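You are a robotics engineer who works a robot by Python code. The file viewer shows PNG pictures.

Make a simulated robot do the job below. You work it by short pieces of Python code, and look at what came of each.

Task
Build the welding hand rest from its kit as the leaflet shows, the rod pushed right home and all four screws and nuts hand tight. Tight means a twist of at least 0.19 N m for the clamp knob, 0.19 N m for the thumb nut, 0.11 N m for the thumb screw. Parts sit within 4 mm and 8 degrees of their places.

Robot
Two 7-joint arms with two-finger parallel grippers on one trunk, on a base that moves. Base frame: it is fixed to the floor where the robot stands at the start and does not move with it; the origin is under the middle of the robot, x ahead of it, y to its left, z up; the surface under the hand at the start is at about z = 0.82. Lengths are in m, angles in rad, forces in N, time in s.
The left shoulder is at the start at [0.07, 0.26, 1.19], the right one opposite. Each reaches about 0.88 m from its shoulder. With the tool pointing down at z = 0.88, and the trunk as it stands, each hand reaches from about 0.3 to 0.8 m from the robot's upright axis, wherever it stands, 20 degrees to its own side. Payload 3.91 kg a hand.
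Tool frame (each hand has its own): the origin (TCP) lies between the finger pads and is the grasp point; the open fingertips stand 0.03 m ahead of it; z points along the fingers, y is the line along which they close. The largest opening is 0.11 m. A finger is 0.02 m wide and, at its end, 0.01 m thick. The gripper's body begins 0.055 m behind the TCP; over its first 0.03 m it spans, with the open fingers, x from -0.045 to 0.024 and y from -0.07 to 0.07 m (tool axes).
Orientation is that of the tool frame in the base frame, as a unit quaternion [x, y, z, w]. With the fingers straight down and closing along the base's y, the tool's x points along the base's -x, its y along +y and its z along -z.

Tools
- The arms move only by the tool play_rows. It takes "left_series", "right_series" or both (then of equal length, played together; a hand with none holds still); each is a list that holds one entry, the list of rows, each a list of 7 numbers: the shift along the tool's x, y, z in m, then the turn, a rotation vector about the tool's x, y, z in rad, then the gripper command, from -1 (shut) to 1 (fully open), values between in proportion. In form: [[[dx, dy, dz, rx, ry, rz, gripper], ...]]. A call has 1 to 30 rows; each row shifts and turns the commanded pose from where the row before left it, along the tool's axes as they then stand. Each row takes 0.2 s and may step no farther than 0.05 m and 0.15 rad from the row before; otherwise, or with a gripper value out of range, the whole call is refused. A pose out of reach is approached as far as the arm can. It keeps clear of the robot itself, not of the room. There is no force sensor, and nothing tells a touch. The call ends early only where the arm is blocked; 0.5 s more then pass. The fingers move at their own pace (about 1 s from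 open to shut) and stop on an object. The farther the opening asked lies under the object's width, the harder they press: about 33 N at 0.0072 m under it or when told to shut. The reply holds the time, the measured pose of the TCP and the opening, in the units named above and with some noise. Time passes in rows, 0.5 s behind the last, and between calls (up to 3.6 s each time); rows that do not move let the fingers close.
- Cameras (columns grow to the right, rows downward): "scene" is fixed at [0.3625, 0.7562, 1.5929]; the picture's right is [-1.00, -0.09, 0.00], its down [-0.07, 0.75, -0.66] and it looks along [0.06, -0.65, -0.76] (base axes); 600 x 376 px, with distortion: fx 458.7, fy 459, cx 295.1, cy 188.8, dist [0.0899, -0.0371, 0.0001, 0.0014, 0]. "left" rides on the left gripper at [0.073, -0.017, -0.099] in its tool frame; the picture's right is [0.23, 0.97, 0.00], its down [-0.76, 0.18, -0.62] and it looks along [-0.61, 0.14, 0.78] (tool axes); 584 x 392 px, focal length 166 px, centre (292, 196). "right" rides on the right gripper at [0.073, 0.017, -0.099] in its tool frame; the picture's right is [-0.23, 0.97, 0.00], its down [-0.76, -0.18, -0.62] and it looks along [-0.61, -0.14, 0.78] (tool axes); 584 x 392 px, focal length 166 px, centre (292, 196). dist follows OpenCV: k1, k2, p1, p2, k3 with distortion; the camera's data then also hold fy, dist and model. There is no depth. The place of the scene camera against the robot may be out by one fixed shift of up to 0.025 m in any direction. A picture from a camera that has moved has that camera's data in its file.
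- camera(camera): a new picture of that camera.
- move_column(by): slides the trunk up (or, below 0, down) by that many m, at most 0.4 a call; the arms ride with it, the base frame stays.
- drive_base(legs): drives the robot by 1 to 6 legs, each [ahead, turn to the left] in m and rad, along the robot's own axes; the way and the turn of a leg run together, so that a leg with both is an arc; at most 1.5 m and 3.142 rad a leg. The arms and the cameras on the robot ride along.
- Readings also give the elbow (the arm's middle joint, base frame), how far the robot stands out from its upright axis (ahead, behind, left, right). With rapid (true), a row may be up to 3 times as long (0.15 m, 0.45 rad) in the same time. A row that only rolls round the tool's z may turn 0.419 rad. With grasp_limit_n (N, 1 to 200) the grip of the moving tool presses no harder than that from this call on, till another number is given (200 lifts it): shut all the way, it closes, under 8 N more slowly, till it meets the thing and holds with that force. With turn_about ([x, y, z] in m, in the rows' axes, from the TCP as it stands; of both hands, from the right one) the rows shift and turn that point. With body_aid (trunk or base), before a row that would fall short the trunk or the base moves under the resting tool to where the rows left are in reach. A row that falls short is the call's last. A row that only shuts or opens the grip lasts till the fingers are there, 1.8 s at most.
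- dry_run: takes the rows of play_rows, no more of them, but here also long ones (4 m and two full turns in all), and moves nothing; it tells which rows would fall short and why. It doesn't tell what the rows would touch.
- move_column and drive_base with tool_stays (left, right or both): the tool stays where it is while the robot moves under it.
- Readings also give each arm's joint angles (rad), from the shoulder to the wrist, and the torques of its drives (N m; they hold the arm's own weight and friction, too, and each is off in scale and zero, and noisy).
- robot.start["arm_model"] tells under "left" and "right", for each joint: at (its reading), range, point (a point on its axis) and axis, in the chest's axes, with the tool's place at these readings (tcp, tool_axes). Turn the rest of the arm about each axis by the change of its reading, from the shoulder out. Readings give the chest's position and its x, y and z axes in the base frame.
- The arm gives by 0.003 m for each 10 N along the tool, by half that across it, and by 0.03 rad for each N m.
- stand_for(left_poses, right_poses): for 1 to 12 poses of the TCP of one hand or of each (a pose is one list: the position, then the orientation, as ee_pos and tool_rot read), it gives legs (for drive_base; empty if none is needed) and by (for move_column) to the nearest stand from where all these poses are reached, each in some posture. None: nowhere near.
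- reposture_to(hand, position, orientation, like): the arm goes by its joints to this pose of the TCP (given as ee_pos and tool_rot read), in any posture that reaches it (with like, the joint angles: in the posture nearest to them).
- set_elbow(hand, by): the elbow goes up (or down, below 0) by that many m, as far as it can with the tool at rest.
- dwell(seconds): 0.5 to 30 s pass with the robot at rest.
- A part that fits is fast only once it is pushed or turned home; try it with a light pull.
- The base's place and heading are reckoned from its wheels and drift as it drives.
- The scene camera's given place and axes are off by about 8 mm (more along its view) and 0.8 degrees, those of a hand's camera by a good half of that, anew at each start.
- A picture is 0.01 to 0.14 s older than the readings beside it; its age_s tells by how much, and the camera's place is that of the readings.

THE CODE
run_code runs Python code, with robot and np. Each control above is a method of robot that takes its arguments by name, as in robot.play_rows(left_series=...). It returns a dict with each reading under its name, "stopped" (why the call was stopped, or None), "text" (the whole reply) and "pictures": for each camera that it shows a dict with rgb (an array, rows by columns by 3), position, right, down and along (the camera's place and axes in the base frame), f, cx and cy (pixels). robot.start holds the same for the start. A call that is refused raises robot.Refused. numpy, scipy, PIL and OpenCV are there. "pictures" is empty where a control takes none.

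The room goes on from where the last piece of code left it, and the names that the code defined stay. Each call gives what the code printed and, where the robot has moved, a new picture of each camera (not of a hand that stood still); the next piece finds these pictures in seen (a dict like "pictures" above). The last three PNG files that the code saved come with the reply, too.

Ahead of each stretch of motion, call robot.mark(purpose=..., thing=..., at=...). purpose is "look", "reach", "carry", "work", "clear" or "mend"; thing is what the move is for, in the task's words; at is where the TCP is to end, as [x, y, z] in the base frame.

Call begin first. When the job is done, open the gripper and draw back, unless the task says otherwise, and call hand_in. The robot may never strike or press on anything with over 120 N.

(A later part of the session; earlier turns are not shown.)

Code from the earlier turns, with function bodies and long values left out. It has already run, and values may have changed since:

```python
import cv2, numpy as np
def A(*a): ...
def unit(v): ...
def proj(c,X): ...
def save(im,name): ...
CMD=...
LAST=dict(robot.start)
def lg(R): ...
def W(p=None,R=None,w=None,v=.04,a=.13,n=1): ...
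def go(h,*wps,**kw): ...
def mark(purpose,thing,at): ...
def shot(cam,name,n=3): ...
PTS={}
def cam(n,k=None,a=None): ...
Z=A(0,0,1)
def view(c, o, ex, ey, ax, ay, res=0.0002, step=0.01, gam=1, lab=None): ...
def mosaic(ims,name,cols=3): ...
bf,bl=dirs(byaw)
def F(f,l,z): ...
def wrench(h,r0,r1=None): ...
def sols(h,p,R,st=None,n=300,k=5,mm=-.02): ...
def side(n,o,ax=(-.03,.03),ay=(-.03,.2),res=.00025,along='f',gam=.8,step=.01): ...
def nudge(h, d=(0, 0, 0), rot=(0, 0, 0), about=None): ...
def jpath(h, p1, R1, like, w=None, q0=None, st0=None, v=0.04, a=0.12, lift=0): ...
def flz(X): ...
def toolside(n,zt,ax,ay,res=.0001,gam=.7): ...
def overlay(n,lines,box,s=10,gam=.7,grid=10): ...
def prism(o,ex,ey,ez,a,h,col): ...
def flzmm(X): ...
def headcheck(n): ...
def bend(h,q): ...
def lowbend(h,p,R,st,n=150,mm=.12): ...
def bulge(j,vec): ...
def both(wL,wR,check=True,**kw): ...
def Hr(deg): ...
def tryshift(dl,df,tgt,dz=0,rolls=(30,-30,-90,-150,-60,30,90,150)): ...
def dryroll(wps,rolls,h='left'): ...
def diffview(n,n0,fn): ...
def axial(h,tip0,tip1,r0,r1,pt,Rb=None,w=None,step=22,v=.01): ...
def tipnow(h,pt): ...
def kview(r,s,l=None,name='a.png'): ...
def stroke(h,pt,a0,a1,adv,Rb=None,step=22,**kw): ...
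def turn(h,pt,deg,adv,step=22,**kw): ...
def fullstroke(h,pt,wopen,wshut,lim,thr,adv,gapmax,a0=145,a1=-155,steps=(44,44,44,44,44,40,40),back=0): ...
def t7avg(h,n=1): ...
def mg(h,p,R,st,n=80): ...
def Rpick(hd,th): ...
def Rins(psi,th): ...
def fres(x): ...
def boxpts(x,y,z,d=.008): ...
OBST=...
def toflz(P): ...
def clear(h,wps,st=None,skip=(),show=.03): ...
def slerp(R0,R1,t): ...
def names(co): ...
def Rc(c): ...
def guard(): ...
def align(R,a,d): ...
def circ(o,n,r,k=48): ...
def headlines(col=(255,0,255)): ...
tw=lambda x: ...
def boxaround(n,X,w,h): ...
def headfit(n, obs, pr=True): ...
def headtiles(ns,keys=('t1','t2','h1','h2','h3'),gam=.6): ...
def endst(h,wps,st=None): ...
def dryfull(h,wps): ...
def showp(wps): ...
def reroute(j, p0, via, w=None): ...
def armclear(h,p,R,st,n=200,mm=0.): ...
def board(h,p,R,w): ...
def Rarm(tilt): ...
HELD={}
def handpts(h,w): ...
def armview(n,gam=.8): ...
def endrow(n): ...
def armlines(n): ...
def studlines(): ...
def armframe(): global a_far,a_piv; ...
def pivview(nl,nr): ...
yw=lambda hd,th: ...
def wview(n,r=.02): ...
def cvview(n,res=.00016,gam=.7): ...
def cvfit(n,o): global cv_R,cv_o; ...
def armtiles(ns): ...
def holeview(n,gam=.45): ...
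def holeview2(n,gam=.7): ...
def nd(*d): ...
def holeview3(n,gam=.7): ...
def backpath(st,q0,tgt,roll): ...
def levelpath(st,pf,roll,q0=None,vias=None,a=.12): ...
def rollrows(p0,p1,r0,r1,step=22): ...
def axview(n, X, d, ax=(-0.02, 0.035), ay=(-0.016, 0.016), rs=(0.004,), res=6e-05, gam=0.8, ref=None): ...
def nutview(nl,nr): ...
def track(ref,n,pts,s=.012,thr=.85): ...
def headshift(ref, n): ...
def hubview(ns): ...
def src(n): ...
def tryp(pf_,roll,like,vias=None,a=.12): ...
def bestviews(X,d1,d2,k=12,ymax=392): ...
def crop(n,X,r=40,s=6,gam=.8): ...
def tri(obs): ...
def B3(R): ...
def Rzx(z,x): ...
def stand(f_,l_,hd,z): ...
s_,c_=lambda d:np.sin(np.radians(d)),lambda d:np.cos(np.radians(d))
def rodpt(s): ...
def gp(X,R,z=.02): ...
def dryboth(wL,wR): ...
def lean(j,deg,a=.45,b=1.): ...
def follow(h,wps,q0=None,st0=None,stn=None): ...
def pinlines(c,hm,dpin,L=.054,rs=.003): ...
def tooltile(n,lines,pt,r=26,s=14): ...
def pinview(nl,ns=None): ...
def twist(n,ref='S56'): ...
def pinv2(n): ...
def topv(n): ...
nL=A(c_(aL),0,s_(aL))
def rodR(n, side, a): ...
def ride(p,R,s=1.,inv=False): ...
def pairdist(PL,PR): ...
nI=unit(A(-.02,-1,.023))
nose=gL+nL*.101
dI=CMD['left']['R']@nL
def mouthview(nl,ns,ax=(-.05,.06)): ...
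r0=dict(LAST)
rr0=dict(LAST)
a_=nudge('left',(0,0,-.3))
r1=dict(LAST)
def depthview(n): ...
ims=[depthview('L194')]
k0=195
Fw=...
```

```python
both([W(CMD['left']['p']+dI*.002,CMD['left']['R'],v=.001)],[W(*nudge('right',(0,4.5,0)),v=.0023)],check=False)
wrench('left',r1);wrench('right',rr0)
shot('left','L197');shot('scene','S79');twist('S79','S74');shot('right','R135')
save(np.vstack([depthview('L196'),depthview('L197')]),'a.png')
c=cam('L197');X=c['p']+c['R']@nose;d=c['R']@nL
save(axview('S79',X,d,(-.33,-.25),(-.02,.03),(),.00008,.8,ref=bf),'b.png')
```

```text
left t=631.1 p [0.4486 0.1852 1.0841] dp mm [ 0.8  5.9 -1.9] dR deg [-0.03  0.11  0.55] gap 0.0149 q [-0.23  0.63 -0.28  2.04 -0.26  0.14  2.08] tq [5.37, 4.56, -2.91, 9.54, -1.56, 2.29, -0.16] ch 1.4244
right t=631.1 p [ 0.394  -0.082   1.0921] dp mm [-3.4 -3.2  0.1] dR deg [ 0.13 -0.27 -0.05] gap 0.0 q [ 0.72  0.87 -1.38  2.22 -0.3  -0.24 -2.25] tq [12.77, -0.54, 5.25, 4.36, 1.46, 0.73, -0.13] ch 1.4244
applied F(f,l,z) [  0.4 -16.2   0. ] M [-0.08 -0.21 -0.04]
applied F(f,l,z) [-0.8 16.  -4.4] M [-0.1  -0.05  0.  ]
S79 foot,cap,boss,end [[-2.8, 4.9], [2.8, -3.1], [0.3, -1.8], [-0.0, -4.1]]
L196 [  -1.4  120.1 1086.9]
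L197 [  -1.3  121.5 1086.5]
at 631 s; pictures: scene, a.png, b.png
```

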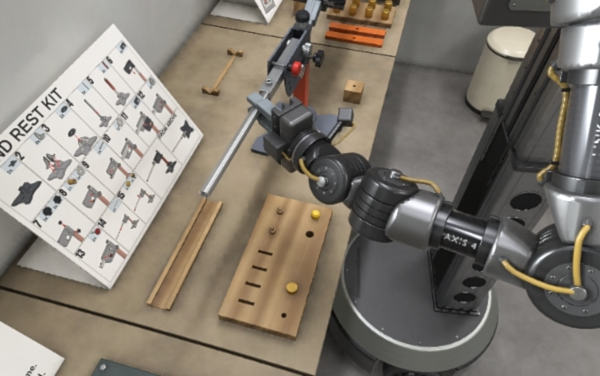

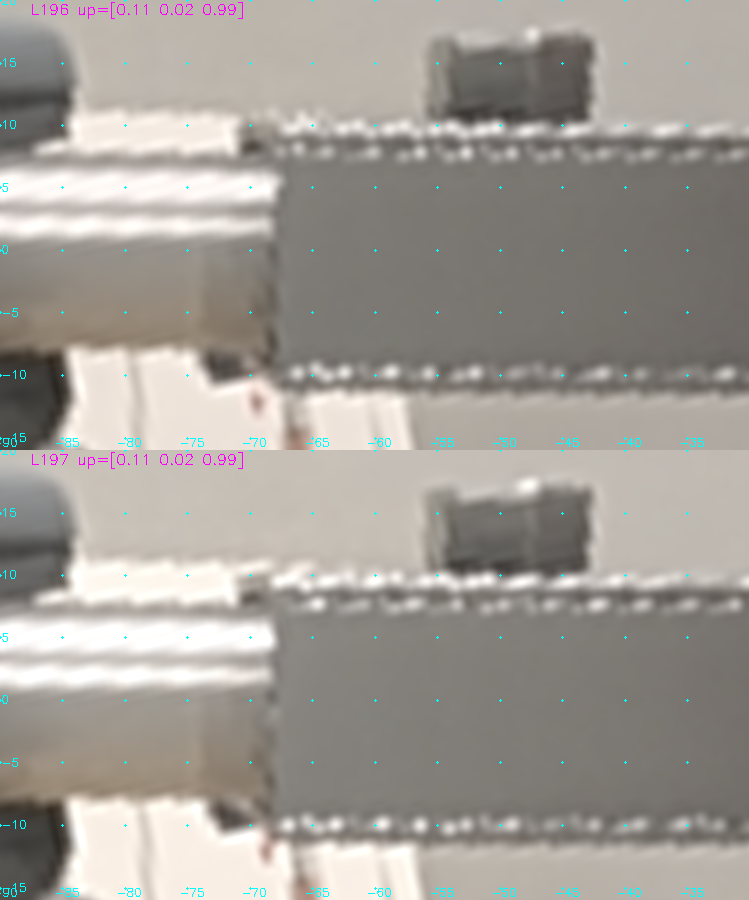

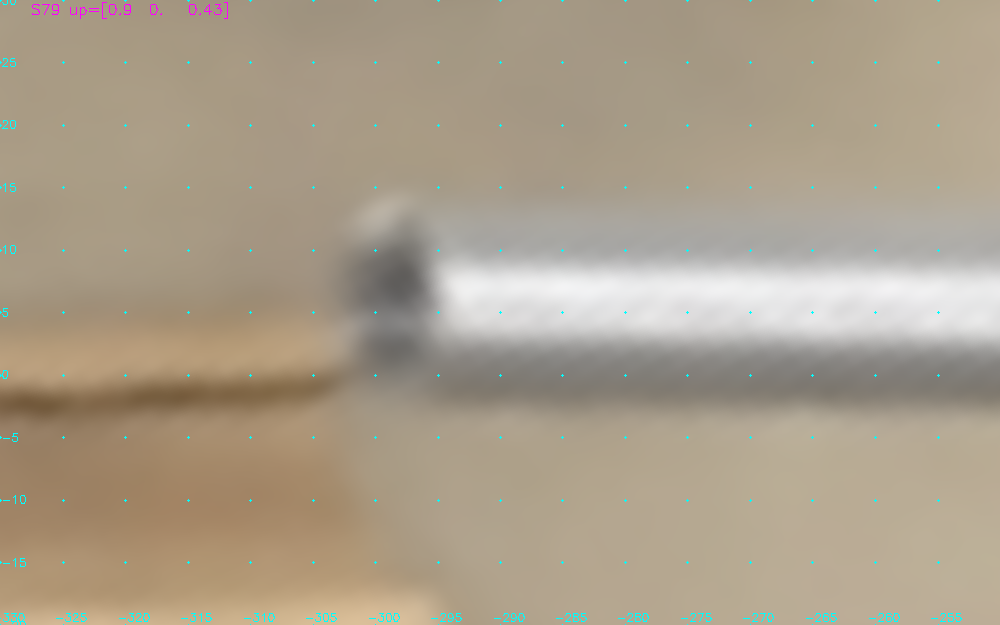

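```python
mark('clear','rod',CMD['left']['p']-dI*.005)
both([W(CMD['left']['p']-dI*.005,CMD['left']['R'],v=.0025),W(w=.04,n=2)],[W(*nudge('right',(0,-5,0)),v=.0025)],check=False)
del HELD['left']
wrench('left',r1);wrench('right',rr0)
shot('left','L198');shot('scene','S80');twist('S80','S74');shot('right','R136')
save(np.vstack([depthview('L197'),depthview('L198')]),'a.png')
OBST['rod']=((-.011,.016),(.19,.425),(1.066,1.095));OBST['TS']=((-.133,-.111),(.389,.411),(.8,.85))
TIP=PTS['tip']+A(0,0,.0005);print(flzmm(TIP))
for thT in(20,25):
  for az in(180,150,120,90):
    R_=rodR((0,0,-1),(c_(az),s_(az),0),90-thT);print(thT,az);sols('left',TIP-Z*.005-R_@A(.002,0,.024),R_,k=3)
R_=rodR(nI,(-1,0,0),65);sols('left',F(.005,.46,1.076)-R_@A(0,0,.024),R_)
c=cam('L198');mosaic([view('L198',TIP,-bl,bf,(-.03,.03),(-.03,.03),.00015,.005,.8)]+[view(n,TIP,-bl,bf,(-.03,.03),(-.03,.03),.00015,.005,.8) for s_c,n in bestviews(TIP,bl,bf,3)]+[crop(n,TIP-Z*.008,25,8) for s_c,n in bestviews(TIP,bf,Z,2)+bestviews(TIP,bl,Z,2)],'b.png',4)
```

```text
left t=632.5 p [0.4487 0.1838 1.0836] dp mm [-0.4 -0.4 -2.3] dR deg [0.04 0.13 0.  ] gap 0.0397 q [-0.23  0.63 -0.29  2.03 -0.27  0.14  2.09] tq [5.1, 7.24, 3.21, 5.3, 1.27, 0.84, -0.18] ch 1.4243
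right t=632.5 p [ 0.3945 -0.0827  1.0916] dp mm [-1.7  0.9 -0.4] dR deg [ 0.07 -0.19 -0.01] gap 0.0 q [ 0.72  0.87 -1.38  2.22 -0.3  -0.24 -2.25] tq [14.0, 5.54, 5.65, 3.66, 1.21, 0.35, -0.11] ch 1.4243
applied F(f,l,z) [-0.5 -1.4 -2.1] M [-0.13 -0.31  0.18]
applied F(f,l,z) [0.9 0.3 0.3] M [-0.09  0.02  0.13]
S80 foot,cap,boss,end [[-2.0, 4.4], [2.6, -1.0], [-2.2, 1.1], None]
L197 [  -1.3  121.5 1086.5]
L198 [  -2.8  119.7 1086.2]
[-111.7  231.6  852.6]
20 180
  m 0.29 [-0.3   0.27 -0.18  2.   -0.6  -1.24  0.65] elbow z 1.07
  m 0.52 [ 0.07  0.7  -0.84  2.   -0.64 -1.13  1.39] elbow z 1.12
  m 0.51 [ 0.46  0.8  -1.41  2.   -0.53 -1.08  1.72] elbow z 1.17
  m -0.02 [ 1.21  0.46 -2.58  2.01 -0.18 -1.    2.38] elbow z 1.28
20 150
  m 0.19 [-0.17  0.32 -0.06  1.92 -1.28 -1.05  0.71] elbow z 1.06
  m 0.56 [ 0.05  0.7  -0.68  1.95 -0.89 -0.89  1.  ] elbow z 1.12
  m 0.55 [ 0.43  0.85 -1.31  1.96 -0.6  -0.81  1.21] elbow z 1.18
  m -0.02 [ 1.22  0.59 -2.58  1.98  0.01 -0.74  1.64] elbow z 1.29
20 120
  m -0.01 [-0.09 -0.08 -0.06  1.82  1.37 -1.82 -2.6 ] elbow z 1.05
  m 0.63 [ 0.48  0.84 -1.23  1.88 -0.82 -0.57  0.79] elbow z 1.19
  m 0.62 [ 0.65  0.86 -1.51  1.89 -0.69 -0.53  0.86] elbow z 1.21
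  m -0.00 [ 1.27  0.62 -2.57  1.91 -0.07 -0.45  1.17] elbow z 1.30
20 90
  m 0.05 [-0.05  0.01 -0.13  1.76  1.12 -1.96 -2.78] elbow z 1.04
  m 0.65 [ 0.83  0.8  -1.66  1.79 -0.81 -0.32  0.49] elbow z 1.23
  m 0.72 [ 0.9   0.79 -1.78  1.8  -0.74 -0.29  0.53] elbow z 1.24
  m -0.00 [ 1.32  0.56 -2.57  1.82 -0.21 -0.2   0.78] elbow z 1.32
25 180
  m 0.20 [-0.29  0.45 -0.42  2.01 -0.26 -1.11  0.63] elbow z 1.09
  m 0.41 [ 0.44  0.83 -1.55  2.02 -0.07 -1.08  1.4 ] elbow z 1.17
  m 0.50 [ 0.81  0.77 -2.05  2.02  0.01 -1.07  1.67] elbow z 1.21
  m 0.02 [ 1.12  0.56 -2.55  2.02  0.12 -1.08  2.02] elbow z 1.26
25 150
  m 0.16 [-0.24  0.11  0.22  1.91 -1.3  -1.04  0.4 ] elbow z 1.05
  m 0.55 [ 0.25  0.87 -1.14  1.97 -0.47 -0.76  0.99] elbow z 1.17
  m 0.54 [ 0.45  0.9  -1.43  1.97 -0.34 -0.75  1.07] elbow z 1.19
  m 0.01 [ 1.15  0.67 -2.56  1.98  0.19 -0.73  1.43] elbow z 1.27
25 120
  m 0.04 [-0.05  0.43 -0.12  1.79 -1.43 -0.76  0.38] elbow z 1.08
  m 0.65 [ 0.3   0.85 -1.01  1.86 -0.81 -0.5   0.65] elbow z 1.17
  m 0.64 [ 0.62  0.91 -1.51  1.88 -0.56 -0.44  0.77] elbow z 1.22
  m 0.09 [ 1.19  0.72 -2.47  1.89 -0.03 -0.39  1.03] elbow z 1.29
25 90
  m -0.01 [-0.03 -0.03 -0.02  1.72  1.09 -2.01 -2.86] elbow z 1.05
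  m 0.75 [ 0.85  0.83 -1.72  1.76 -0.72 -0.19  0.44] elbow z 1.24
  m 0.75 [ 0.88  0.82 -1.76  1.76 -0.7  -0.19  0.46] elbow z 1.24
  m 0.02 [ 1.29  0.61 -2.55  1.79 -0.15 -0.1   0.71] elbow z 1.31
  m 0.02 [ 0.61  0.71 -0.93  0.47  1.08  1.98 -2.67] elbow z 1.19
  m 0.05 [ 0.62  0.85 -1.2   0.66  0.87  1.72 -2.96] elbow z 1.21
  m 0.44 [ 0.75  1.   -1.35  0.89 -0.    1.56  2.5 ] elbow z 1.26
  m 0.44 [ 0.77  1.   -1.36  0.88 -0.17  1.57  2.35] elbow z 1.26
  m 0.33 [ 0.93  0.91 -1.51  0.71 -0.79  1.68  1.77] elbow z 1.27
  m 0.26 [ 0.98  0.87 -1.61  0.64 -0.9   1.75  1.64] elbow z 1.27
at 633 s; pictures: scene, left, a.png, b.png
```

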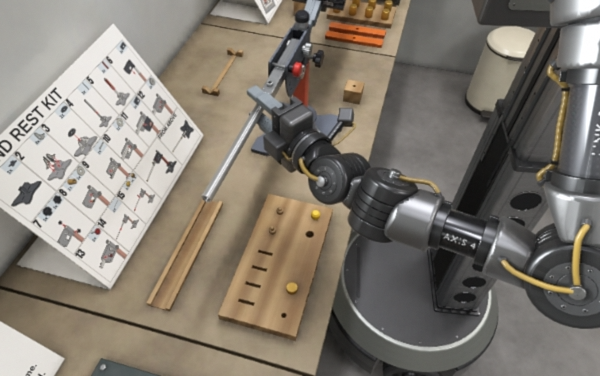

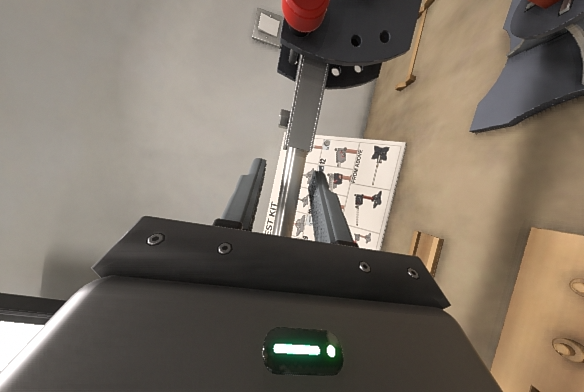

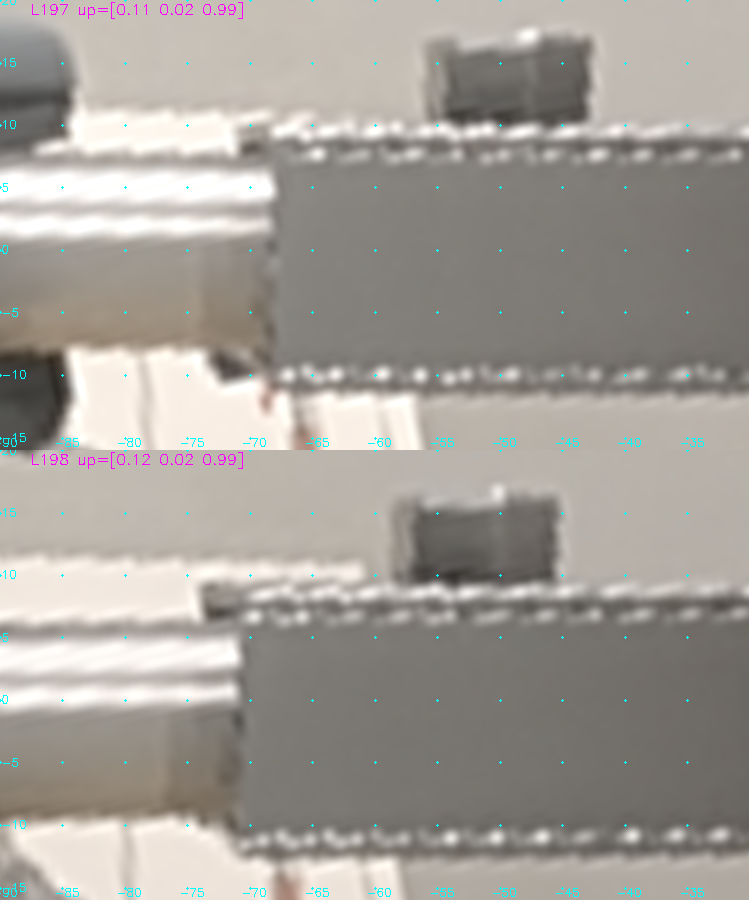

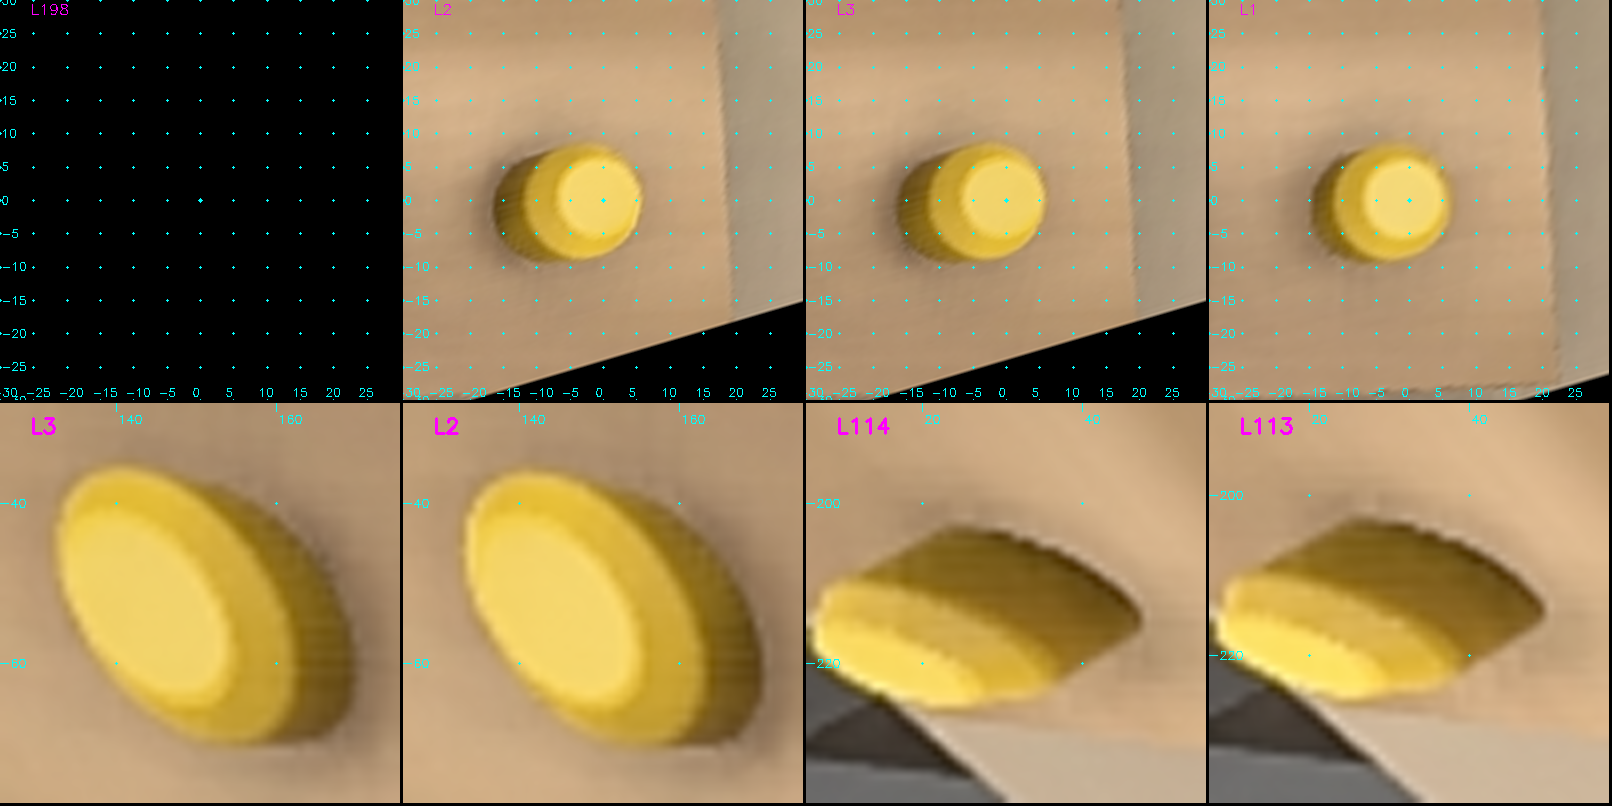

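```python
thT=30;dT=A(s_(thT),0,c_(thT));eT=A(.005,0,.03)
RT=rodR((0,0,-1),(c_(165),s_(165),0),90-thT);TIPn=TIP-bf*.002+bl*.0015
pT=TIPn-Z*.0097-RT@eT;hT=pT+Z*.024;print(flzmm(pT));sols('left',pT,RT,k=4)
bL=[W(CMD['left']['p']-CMD['left']['R'][:,2]*.045,CMD['left']['R'],v=.023)];eL=endst('left',bL)
jl0,qL=jpath('left',hT,RT,[.1,.8,-.9,2.,-.4,-.95,1.1],w=.034,st0=eL,v=.035,a=.12);print(np.round(qL,2));showp(jl0)
clear('left',bL+jl0+[W(pT,RT)],show=.05);dryfull('left',bL+jl0+[W(pT,RT),W(pT+Z*.03,RT)])
save(np.hstack([side(n,TIP,(-.02,.02),(-.025,.01),.0001,al,step=.002) for n,al in(('L114','f'),('L113','f'),('L113','l'))]),'a.png')
```

```text
[-124.   235.9  871.4]
  m 0.40 [-0.28  0.58 -0.44  2.   -0.41 -0.88  0.62] elbow z 1.11
  m 0.42 [ 0.16  0.88 -1.21  2.01 -0.04 -0.85  0.93] elbow z 1.17
  m 0.43 [ 0.67  0.88 -1.95  2.    0.23 -0.86  1.15] elbow z 1.21
  m 0.43 [ 0.75  0.85 -2.07  2.    0.28 -0.86  1.19] elbow z 1.22
  m -0.01 [ 1.04  0.67 -2.58  2.    0.52 -0.9   1.39] elbow z 1.25
[ 0.01  0.85 -0.94  2.08 -0.21 -0.91  0.91]
[ -46  241 1068] [ -45  233 1052] [ -45  226 1035] [ -47  220 1020] [ -50  216 1005] [-54 213 990] [-59 211 977] [-65 210 964] [-72 210 951] [-80 212 940] [-88 215 929] [-96 218 920] [-106  224  910] [-115  230  902] [-124  236  895]
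18 rows; {'finger-arm': (19, 3), 'finger-boss': (38, 0), 'finger-rod': (0, 0), 'body-rod': (43, 0), 'finger-cover': (50, 6), 'finger-tray': (2, 17), 'finger-table': (20, 17)}
  dry 19 every row is in reach
at 633 s; pictures: scene, a.png
```

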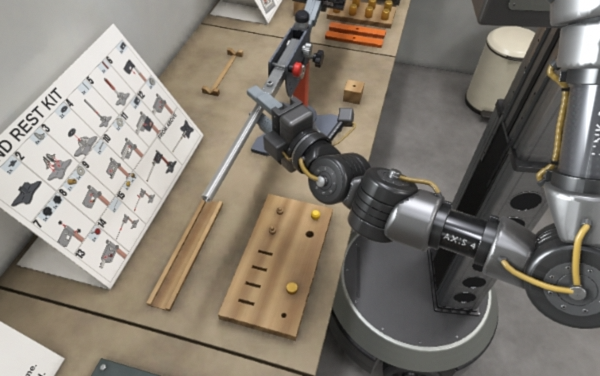

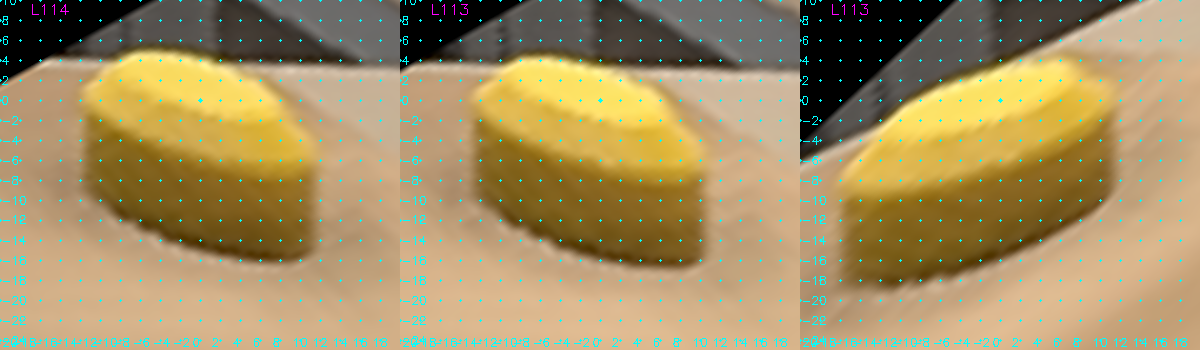

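```python
pT=TIPn-Z*.0088-RT@eT;hT=pT+Z*.024
jl0,qL=jpath('left',hT,RT,[.1,.8,-.9,2.,-.4,-.95,1.1],w=.034,st0=eL,v=.035,a=.12)
jl=reroute(jl0,eL['p'],[(.33,F(-.066,.228,1.008)),(.66,F(-.09,.224,.943))])
clear('left',jl,st=eL,show=.05)
if dryfull('left',bL+jl+[W(pT,RT)]):
    mark('reach','yellow tip',hT)
    go('left',*(bL+jl))
    shot('left','L199');shot('scene','S81');c=cam('L199')
    print(np.round(np.array([bf,bl,Z])@(c['p']-CMD['left']['p'])*1e3,1),np.round(np.degrees(lg(CMD['left']['R'].T@c['R'])),2))
    def tiplines(top,d): return [(circ(top,d,.00575),(255,0,255)),(circ(top+d*.003,d,.00875),(0,255,0)),(circ(top+d*.0125,d,.00875),(0,255,255))]
    top_=TIPn+Z*.0005;u,v_=np.round(proj(c,np.array([top_-Z*.006]))[0]).astype(int)
    mosaic([overlay(c,tiplines(top_,-Z),(u-22,v_-22,u+22,v_+22),14,.8,None),view(c,top_,-bl,bf,(-.03,.03),(-.03,.03),.0001,.005,.8),view('S81',top_,-bl,bf,(-.03,.03),(-.03,.03),.0001,.005,.8)],'a.png')
```

```text
15 rows; {'finger-arm': (30, 1), 'finger-boss': (48, 0), 'finger-rod': (10, 0), 'finger-tray': (27, 14), 'finger-table': (45, 14)}
  dry 18 every row is in reach
left t=636.6 p [0.3411 0.2199 0.8943] dp mm [-0.3  0.7 -2. ] dR deg [-0.08  0.34  0.13] gap 0.0339 q [-0.18  0.72 -0.62  2.08 -0.39 -0.92  0.81] tq [3.91, 7.11, 2.32, 5.12, 1.06, 0.07, -0.18] ch 1.4231
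[ 0.1 -0.1 -1.8] [ 0.1   0.24 -0.13]
at 637 s; pictures: scene, left, a.png
```

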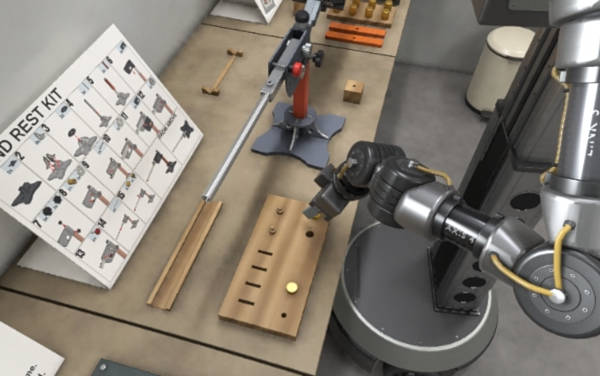

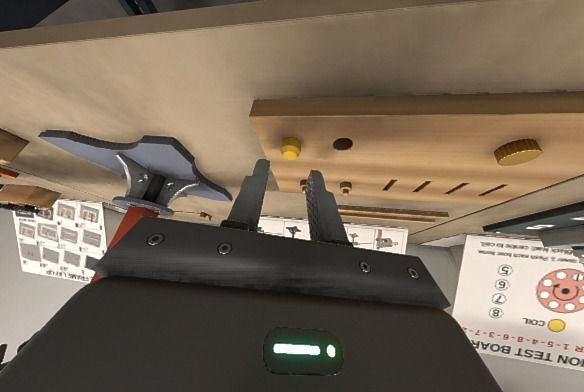

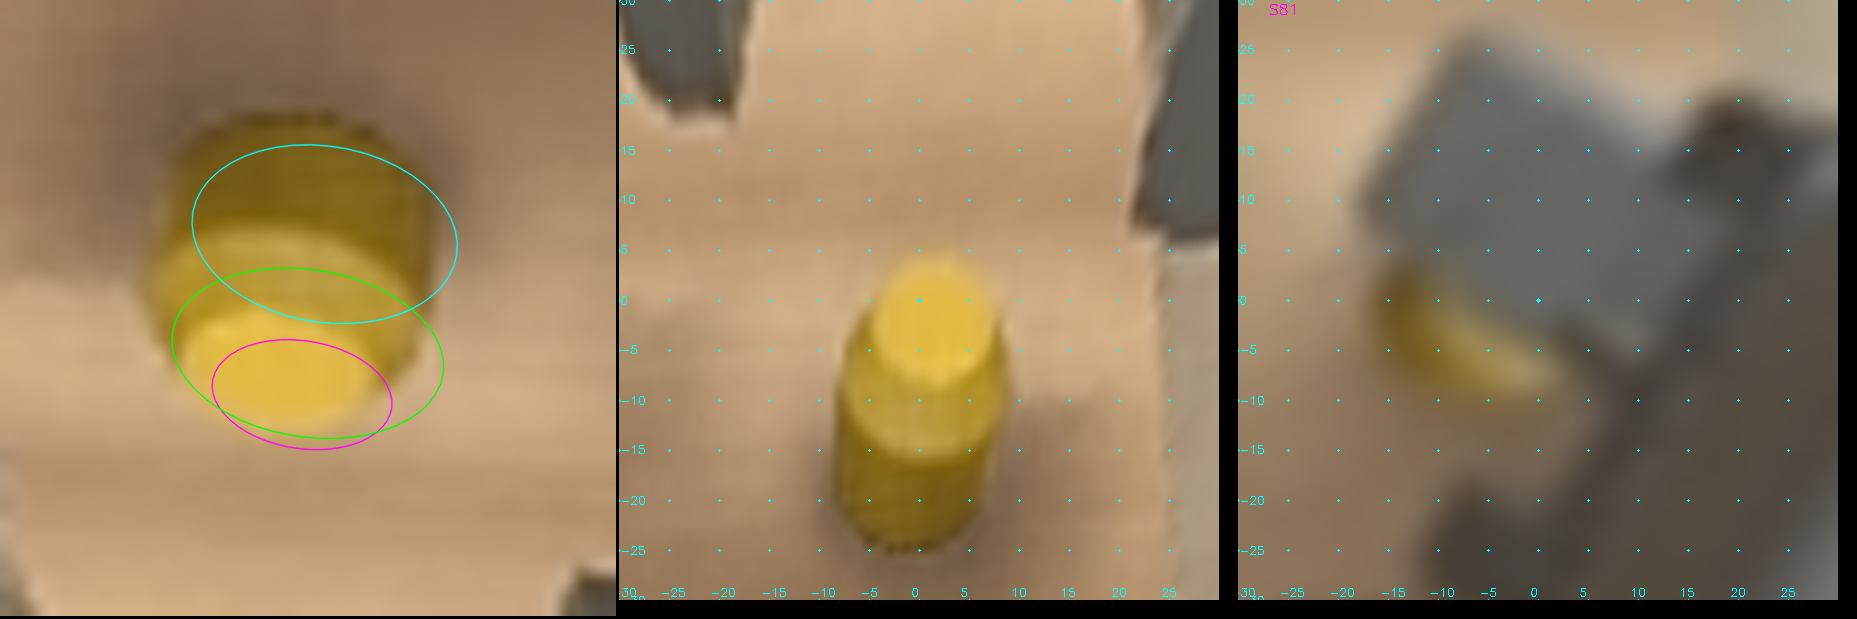

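```python
TIPn=TIPn-bf*.0021-bl*.0015;pT=TIPn-Z*.0088-RT@eT;p1=pT+Z*.0025
mark('reach','yellow tip',p1)
go('left',W(p1,RT,w=.03,v=.011))
shot('left','L200');shot('scene','S82');c=cam('L200')
print(np.round(np.array([bf,bl,Z])@(c['p']-pT)*1e3,1))
def tiplines(top,d): return [(circ(top,d,.00575),(255,0,255)),(circ(top+d*.004,d,.00875),(0,255,0)),(circ(top+d*.013,d,.00875),(0,255,255))]
tT=eT-dT*.0093
mosaic([tooltile('L200',tiplines(c['p']+c['R']@tT,c['R']@dT),eT,24,14),view('S82',TIPn,bf,Z,(-.03,.03),(-.03,.03),.0001,.005,.8)],'a.png')
```

```text
left t=637.6 p [0.3378 0.2178 0.8729] dp mm [-1.2 -0.5 -1.9] dR deg [-0.08  0.2   0.  ] gap 0.0299 q [-0.2   0.7  -0.63  2.02 -0.31 -0.88  0.72] tq [4.61, 7.45, 2.15, 5.4, 1.02, 0.07, -0.18] ch 1.4231
[-1.   0.   1.4]
at 638 s; pictures: scene, left, a.png
```

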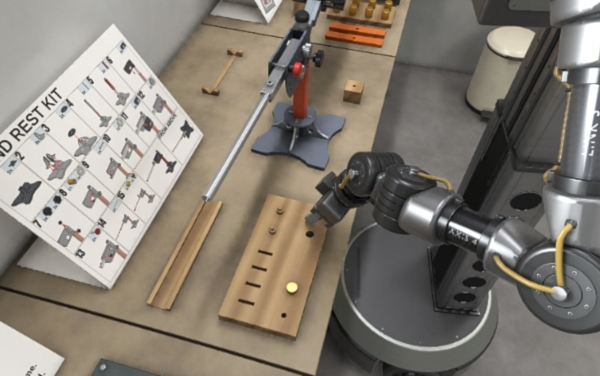

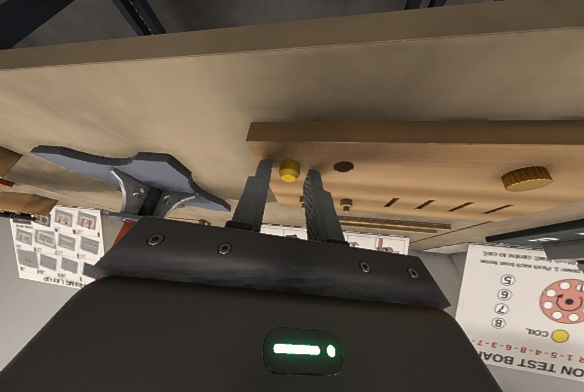

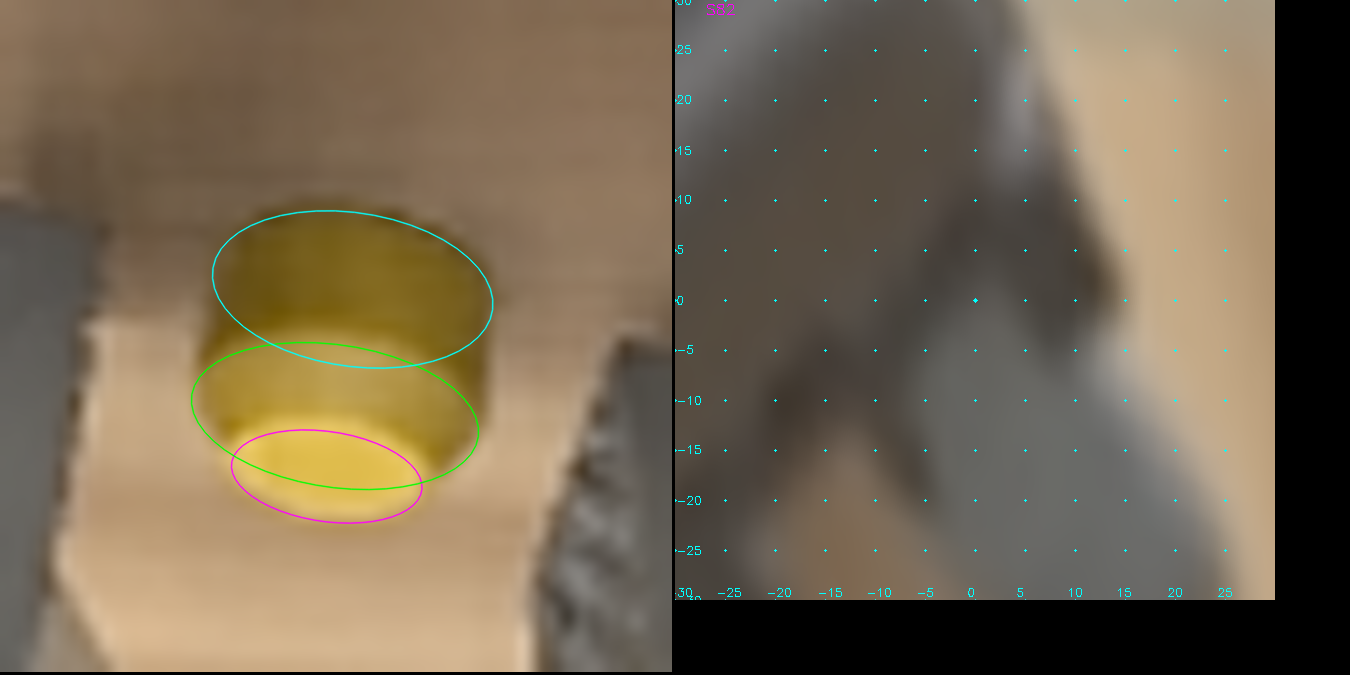

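```python
p2=p1+bf*.0007-Z*.0007
go('left',W(p2,RT,v=.002),W(w=.004,n=1),grasp_limit_n=32)
shot('left','L201');c=cam('L201');t1=tooltile('L201',tiplines(c['p']+c['R']@tT,c['R']@dT),eT,24,14)
assert .013<LAST['left_finger_gap']<.019
mark('carry','yellow tip',p2+Z*.026)
go('left',W(p2+Z*.012,RT,v=.004),W(p2+Z*.026,RT,v=.014))
shot('left','L202');shot('scene','S83');shot('right','R137');c=cam('L202')
X=c['p']+c['R']@tT;d=c['R']@dT
mosaic([t1,tooltile('L202',tiplines(X,d),eT,24,14),axview('L202',X,d,(-.008,.042),(-.014,.014),(.006,.00875),.00006,.8,ref=bl),axview('S83',X,d,(-.008,.042),(-.014,.02),(.006,.00875),.00006,.8,ref=bf)],'a.png',2)
```

```text
left t=638.9 p [0.3383 0.2193 0.8729] dp mm [-1.4  1.2 -1.2] dR deg [0.   0.2  0.17] gap 0.0163 q [-0.2   0.7  -0.63  2.02 -0.31 -0.88  0.72] tq [3.69, 8.08, 2.19, 4.44, 0.89, 0.21, -0.03] ch 1.4231
left t=640.1 p [0.3398 0.218  0.8999] dp mm [ 0.1 -0.1 -0.2] dR deg [0.   0.2  0.17] gap 0.0163 q [-0.18  0.74 -0.63  2.1  -0.4  -0.94  0.83] tq [4.94, 8.85, 2.28, 5.8, 0.95, 0.22, -0.16] ch 1.4228
at 640 s; pictures: scene, left, a.png
```

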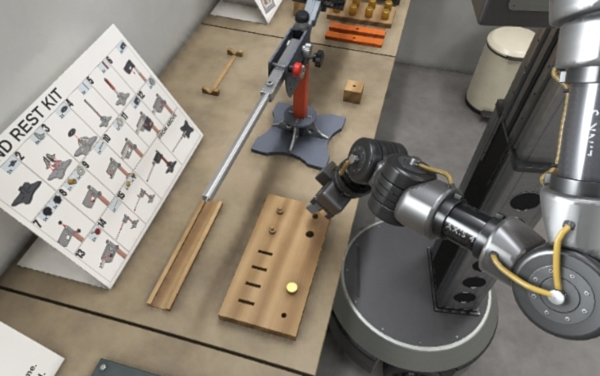

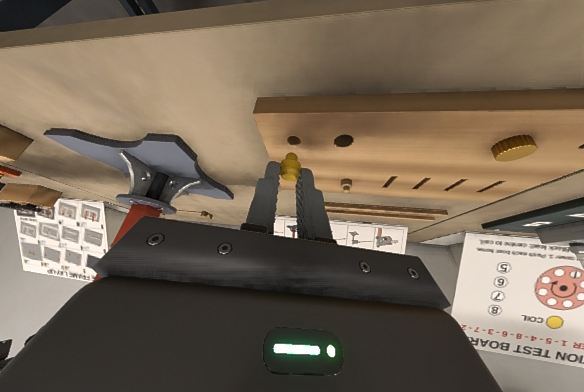

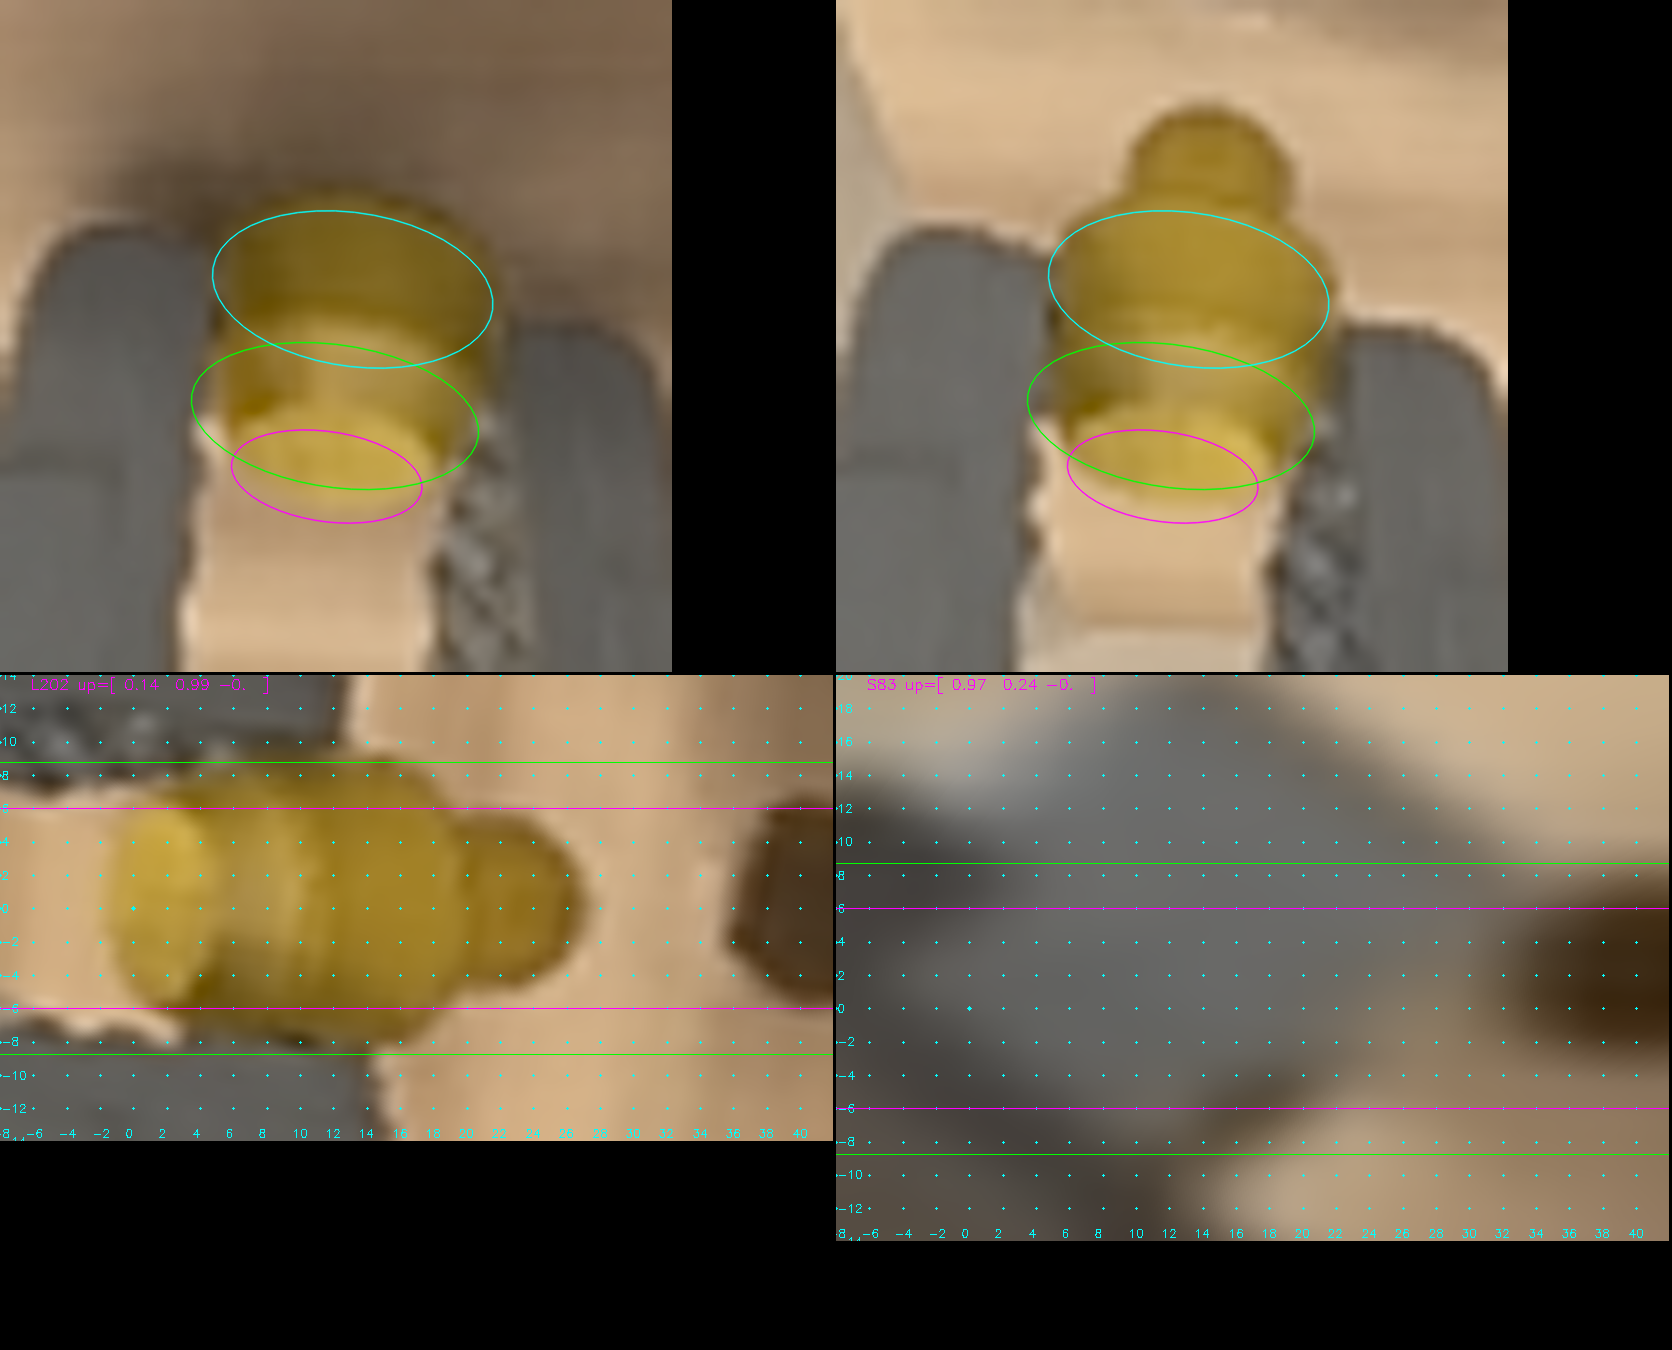

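```python
plug=tT+dT*.0247+A(0,.0004,0)
c=cam('L197');E0=c['p']+c['R']@(nose-nL*.3);d=c['R']@nL;print(flzmm(E0))
save(np.vstack([axview(n,E0,d,(-.02,.26),(-.02,.025),(),.00018,.8,ref=bf) for n in('S79','S83')]+[axview('L198',E0,d,(.14,.42),(-.02,.025),(),.00018,.8,ref=Z)]),'a.png')
END=F(.002,.4225,1.0765);nT=unit(A(-.018,-1,.036));nTw=bf*nT[0]+bl*nT[1]+Z*nT[2]
RTi=rodR(nT,(-1,0,0),90-thT);pTi=END-nTw*.02-RTi@plug;print(flzmm(pTi));sols('left',pTi,RTi,k=4)
HELD['left']=(.017,np.array([q for s in(.002,.014,.025) for q in circ(tT+dT*s,dT,.008,8)]))
jl0,qL=jpath('left',pTi,RTi,[.6,1.,-1.1,1.1,0,1.3,2.4],v=.04,a=.12);print(np.round(qL,2));showp(jl0)
clear('left',jl0,show=.05);dryfull('left',jl0+[W(pTi+nTw*.035,RTi)])
```

```text
[   1.4  421.4 1079.3]
[  -7.5  486.5 1074.6]
  m -0.00 [ 0.56  0.69 -0.8   0.45  1.22  2.01 -2.51] elbow z 1.18
  m 0.03 [ 0.58  0.9  -1.24  0.75  0.9   1.58 -2.97] elbow z 1.21
  m 0.53 [ 0.65  1.03 -1.21  0.96 -0.07  1.48  2.46] elbow z 1.26
  m 0.48 [ 0.77  0.99 -1.23  0.83 -0.73  1.53  1.89] elbow z 1.26
  m 0.26 [ 0.94  0.88 -1.53  0.61 -1.1   1.73  1.48] elbow z 1.27
[ 0.65  1.03 -1.21  0.96 -0.08  1.48  2.46]
[-108  234  894] [-91 236 891] [-74 240 889] [-59 246 889] [-43 255 891] [-30 265 895] [-17 278 901] [ -4 294 911] [  6 311 922] [ 14 334 937] [ 19 356 954] [ 22 381 975] [  20  409 1000] [  14  436 1025] [   4  463 1051] [  -8  486 1075]
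16 rows; {'finger-table': (35, 3), 'finger-tray': (17, 3), 'held-table': (26, 2), 'held-tray': (8, 2), 'body-tray': (35, 6), 'cam-tray': (50, 6), 'body-TS': (41, 7), 'body-rod': (4, 11), 'finger-rod': (7, 14), 'held-rod': (8, 14)}
  dry 17 every row is in reach
at 640 s; pictures: scene, a.png
```

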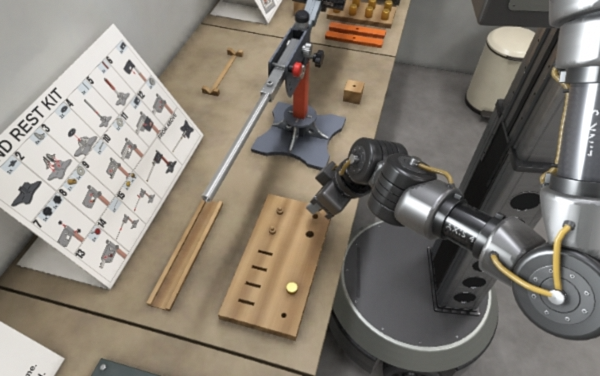

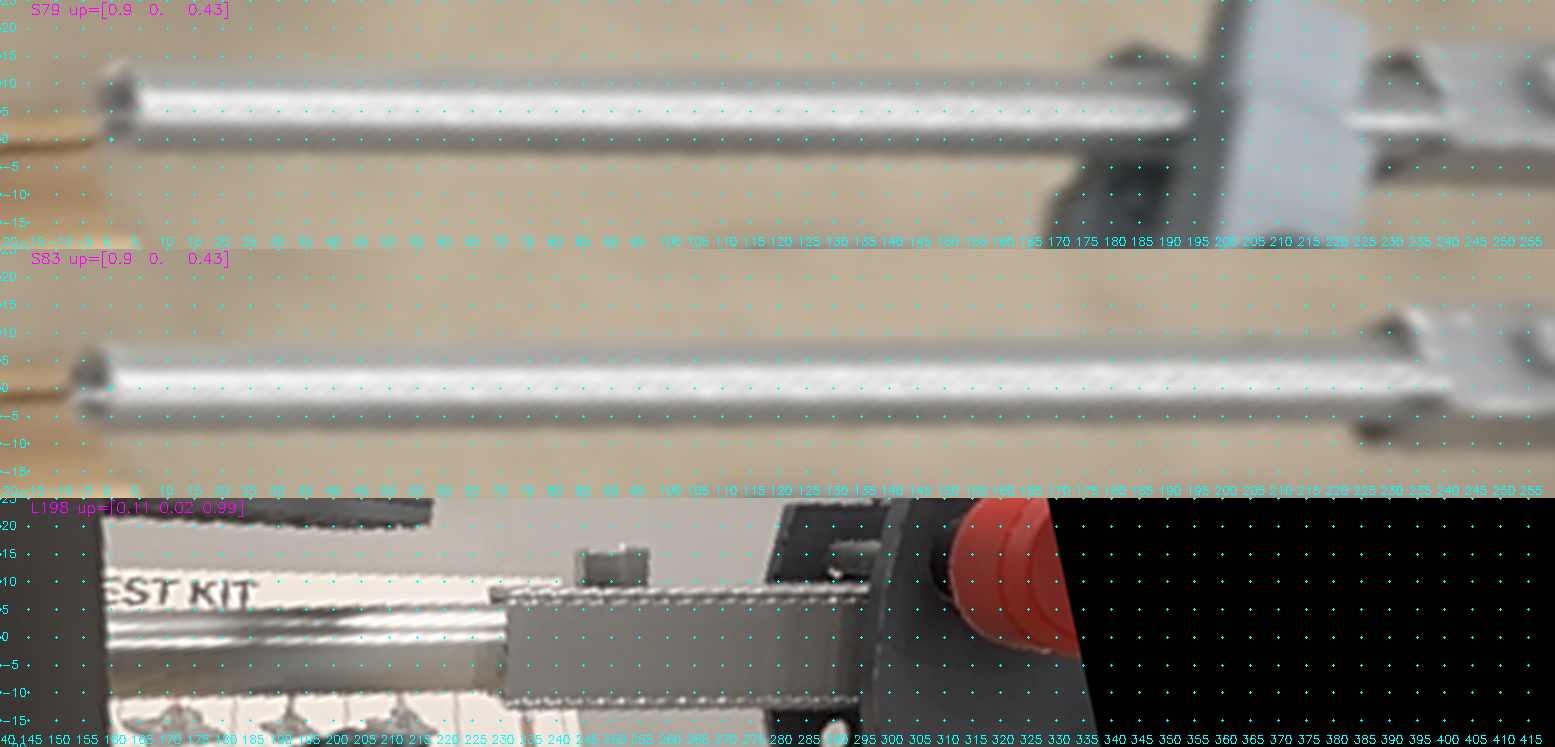

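```python
END=F(-.0016,.423,1.0735);nT=unit(A(-.009,-1,.04));nTw=bf*nT[0]+bl*nT[1]+Z*nT[2]
RTi=rodR(nT,(-1,0,0),90-thT);pTi=END-nTw*.02-RTi@plug+Z*.001
OBST['rod']=((-.012,.008),(.19,.425),(1.064,1.095))
jl0,qL=jpath('left',pTi,RTi,[.6,1.,-1.1,1.1,0,1.3,2.4],v=.04,a=.12)
jl=reroute(jl0,CMD['left']['p'],[(.3,F(-.10,.30,.925)),(.6,F(-.07,.405,.995)),(.85,F(-.032,.478,1.057))]);showp(jl)
clear('left',jl,show=.06)
if dryfull('left',jl+[W(pTi+nTw*.035,RTi)]):print('ok')
```

```text
[-120  245  902] [-115  257  906] [-110  272  912] [-105  287  919] [-99 304 927] [-93 323 938] [-87 346 952] [-81 370 969] [-74 392 986] [ -67  413 1001] [ -58  436 1019] [ -48  457 1036] [ -38  473 1051] [ -28  480 1060] [ -19  484 1068] [ -12  487 1072]
16 rows; {'finger-table': (50, 0), 'finger-tray': (32, 0), 'held-table': (38, 0), 'held-tray': (20, 0), 'finger-rod': (20, 11), 'held-rod': (12, 13)}
  dry 17 every row is in reach
ok
at 640 s; pictures: scene
```

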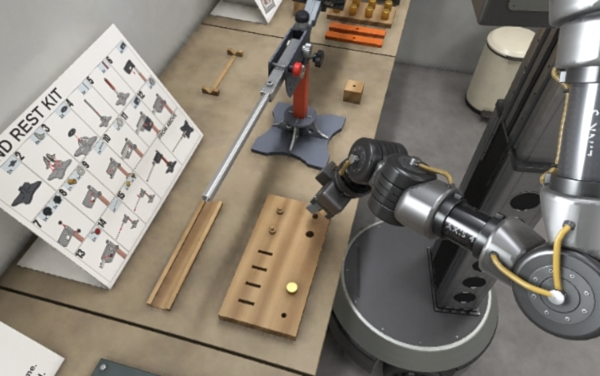

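```python
jl=reroute(jl0,CMD['left']['p'],[(.3,F(-.10,.305,.925)),(.6,F(-.072,.415,.995)),(.85,F(-.035,.488,1.057))])
clear('left',jl,show=.03)
if dryfull('left',jl+[W(pTi+nTw*.035,RTi)]):
    mark('carry','yellow tip',pTi)
    go('left',*jl)
    shot('left','L203');shot('scene','S84');shot('right','R138')
    def plugview(nl,ns,ax=(-.03,.06)):
        c=cam(nl);X=c['p']+c['R']@plug;d=c['R']@dT;print(nl,'plug',flzmm(X),'dir',np.round(np.array([bf,bl,Z])@d,4))
        return np.vstack([axview(n,X,d,ax,(-.016,.02),(.00525,.008),.00006,.8,ref=(Z if n==nl else bf)) for n in(nl,ns)])
    save(plugview('L203','S84'),'a.png')
```

```text
16 rows; {'held-tray': (20, 0), 'finger-rod': (30, 11), 'held-rod': (17, 15)}
  dry 17 every row is in reach
left t=643.8 p [0.5101 0.4377 1.069 ] dp mm [-0.7  1.7 -3.3] dR deg [ 0.18  0.06 -0.06] gap 0.0163 q [ 0.78  0.98 -1.24  0.8  -0.8   1.55  1.81] tq [14.23, 12.48, 4.18, -0.9, 0.65, 0.8, -0.11] ch 1.4229
L203 plug [  -3.1  444.  1070.8] dir [-0.01   -0.9993  0.037 ]
at 644 s; pictures: scene, left, a.png
```

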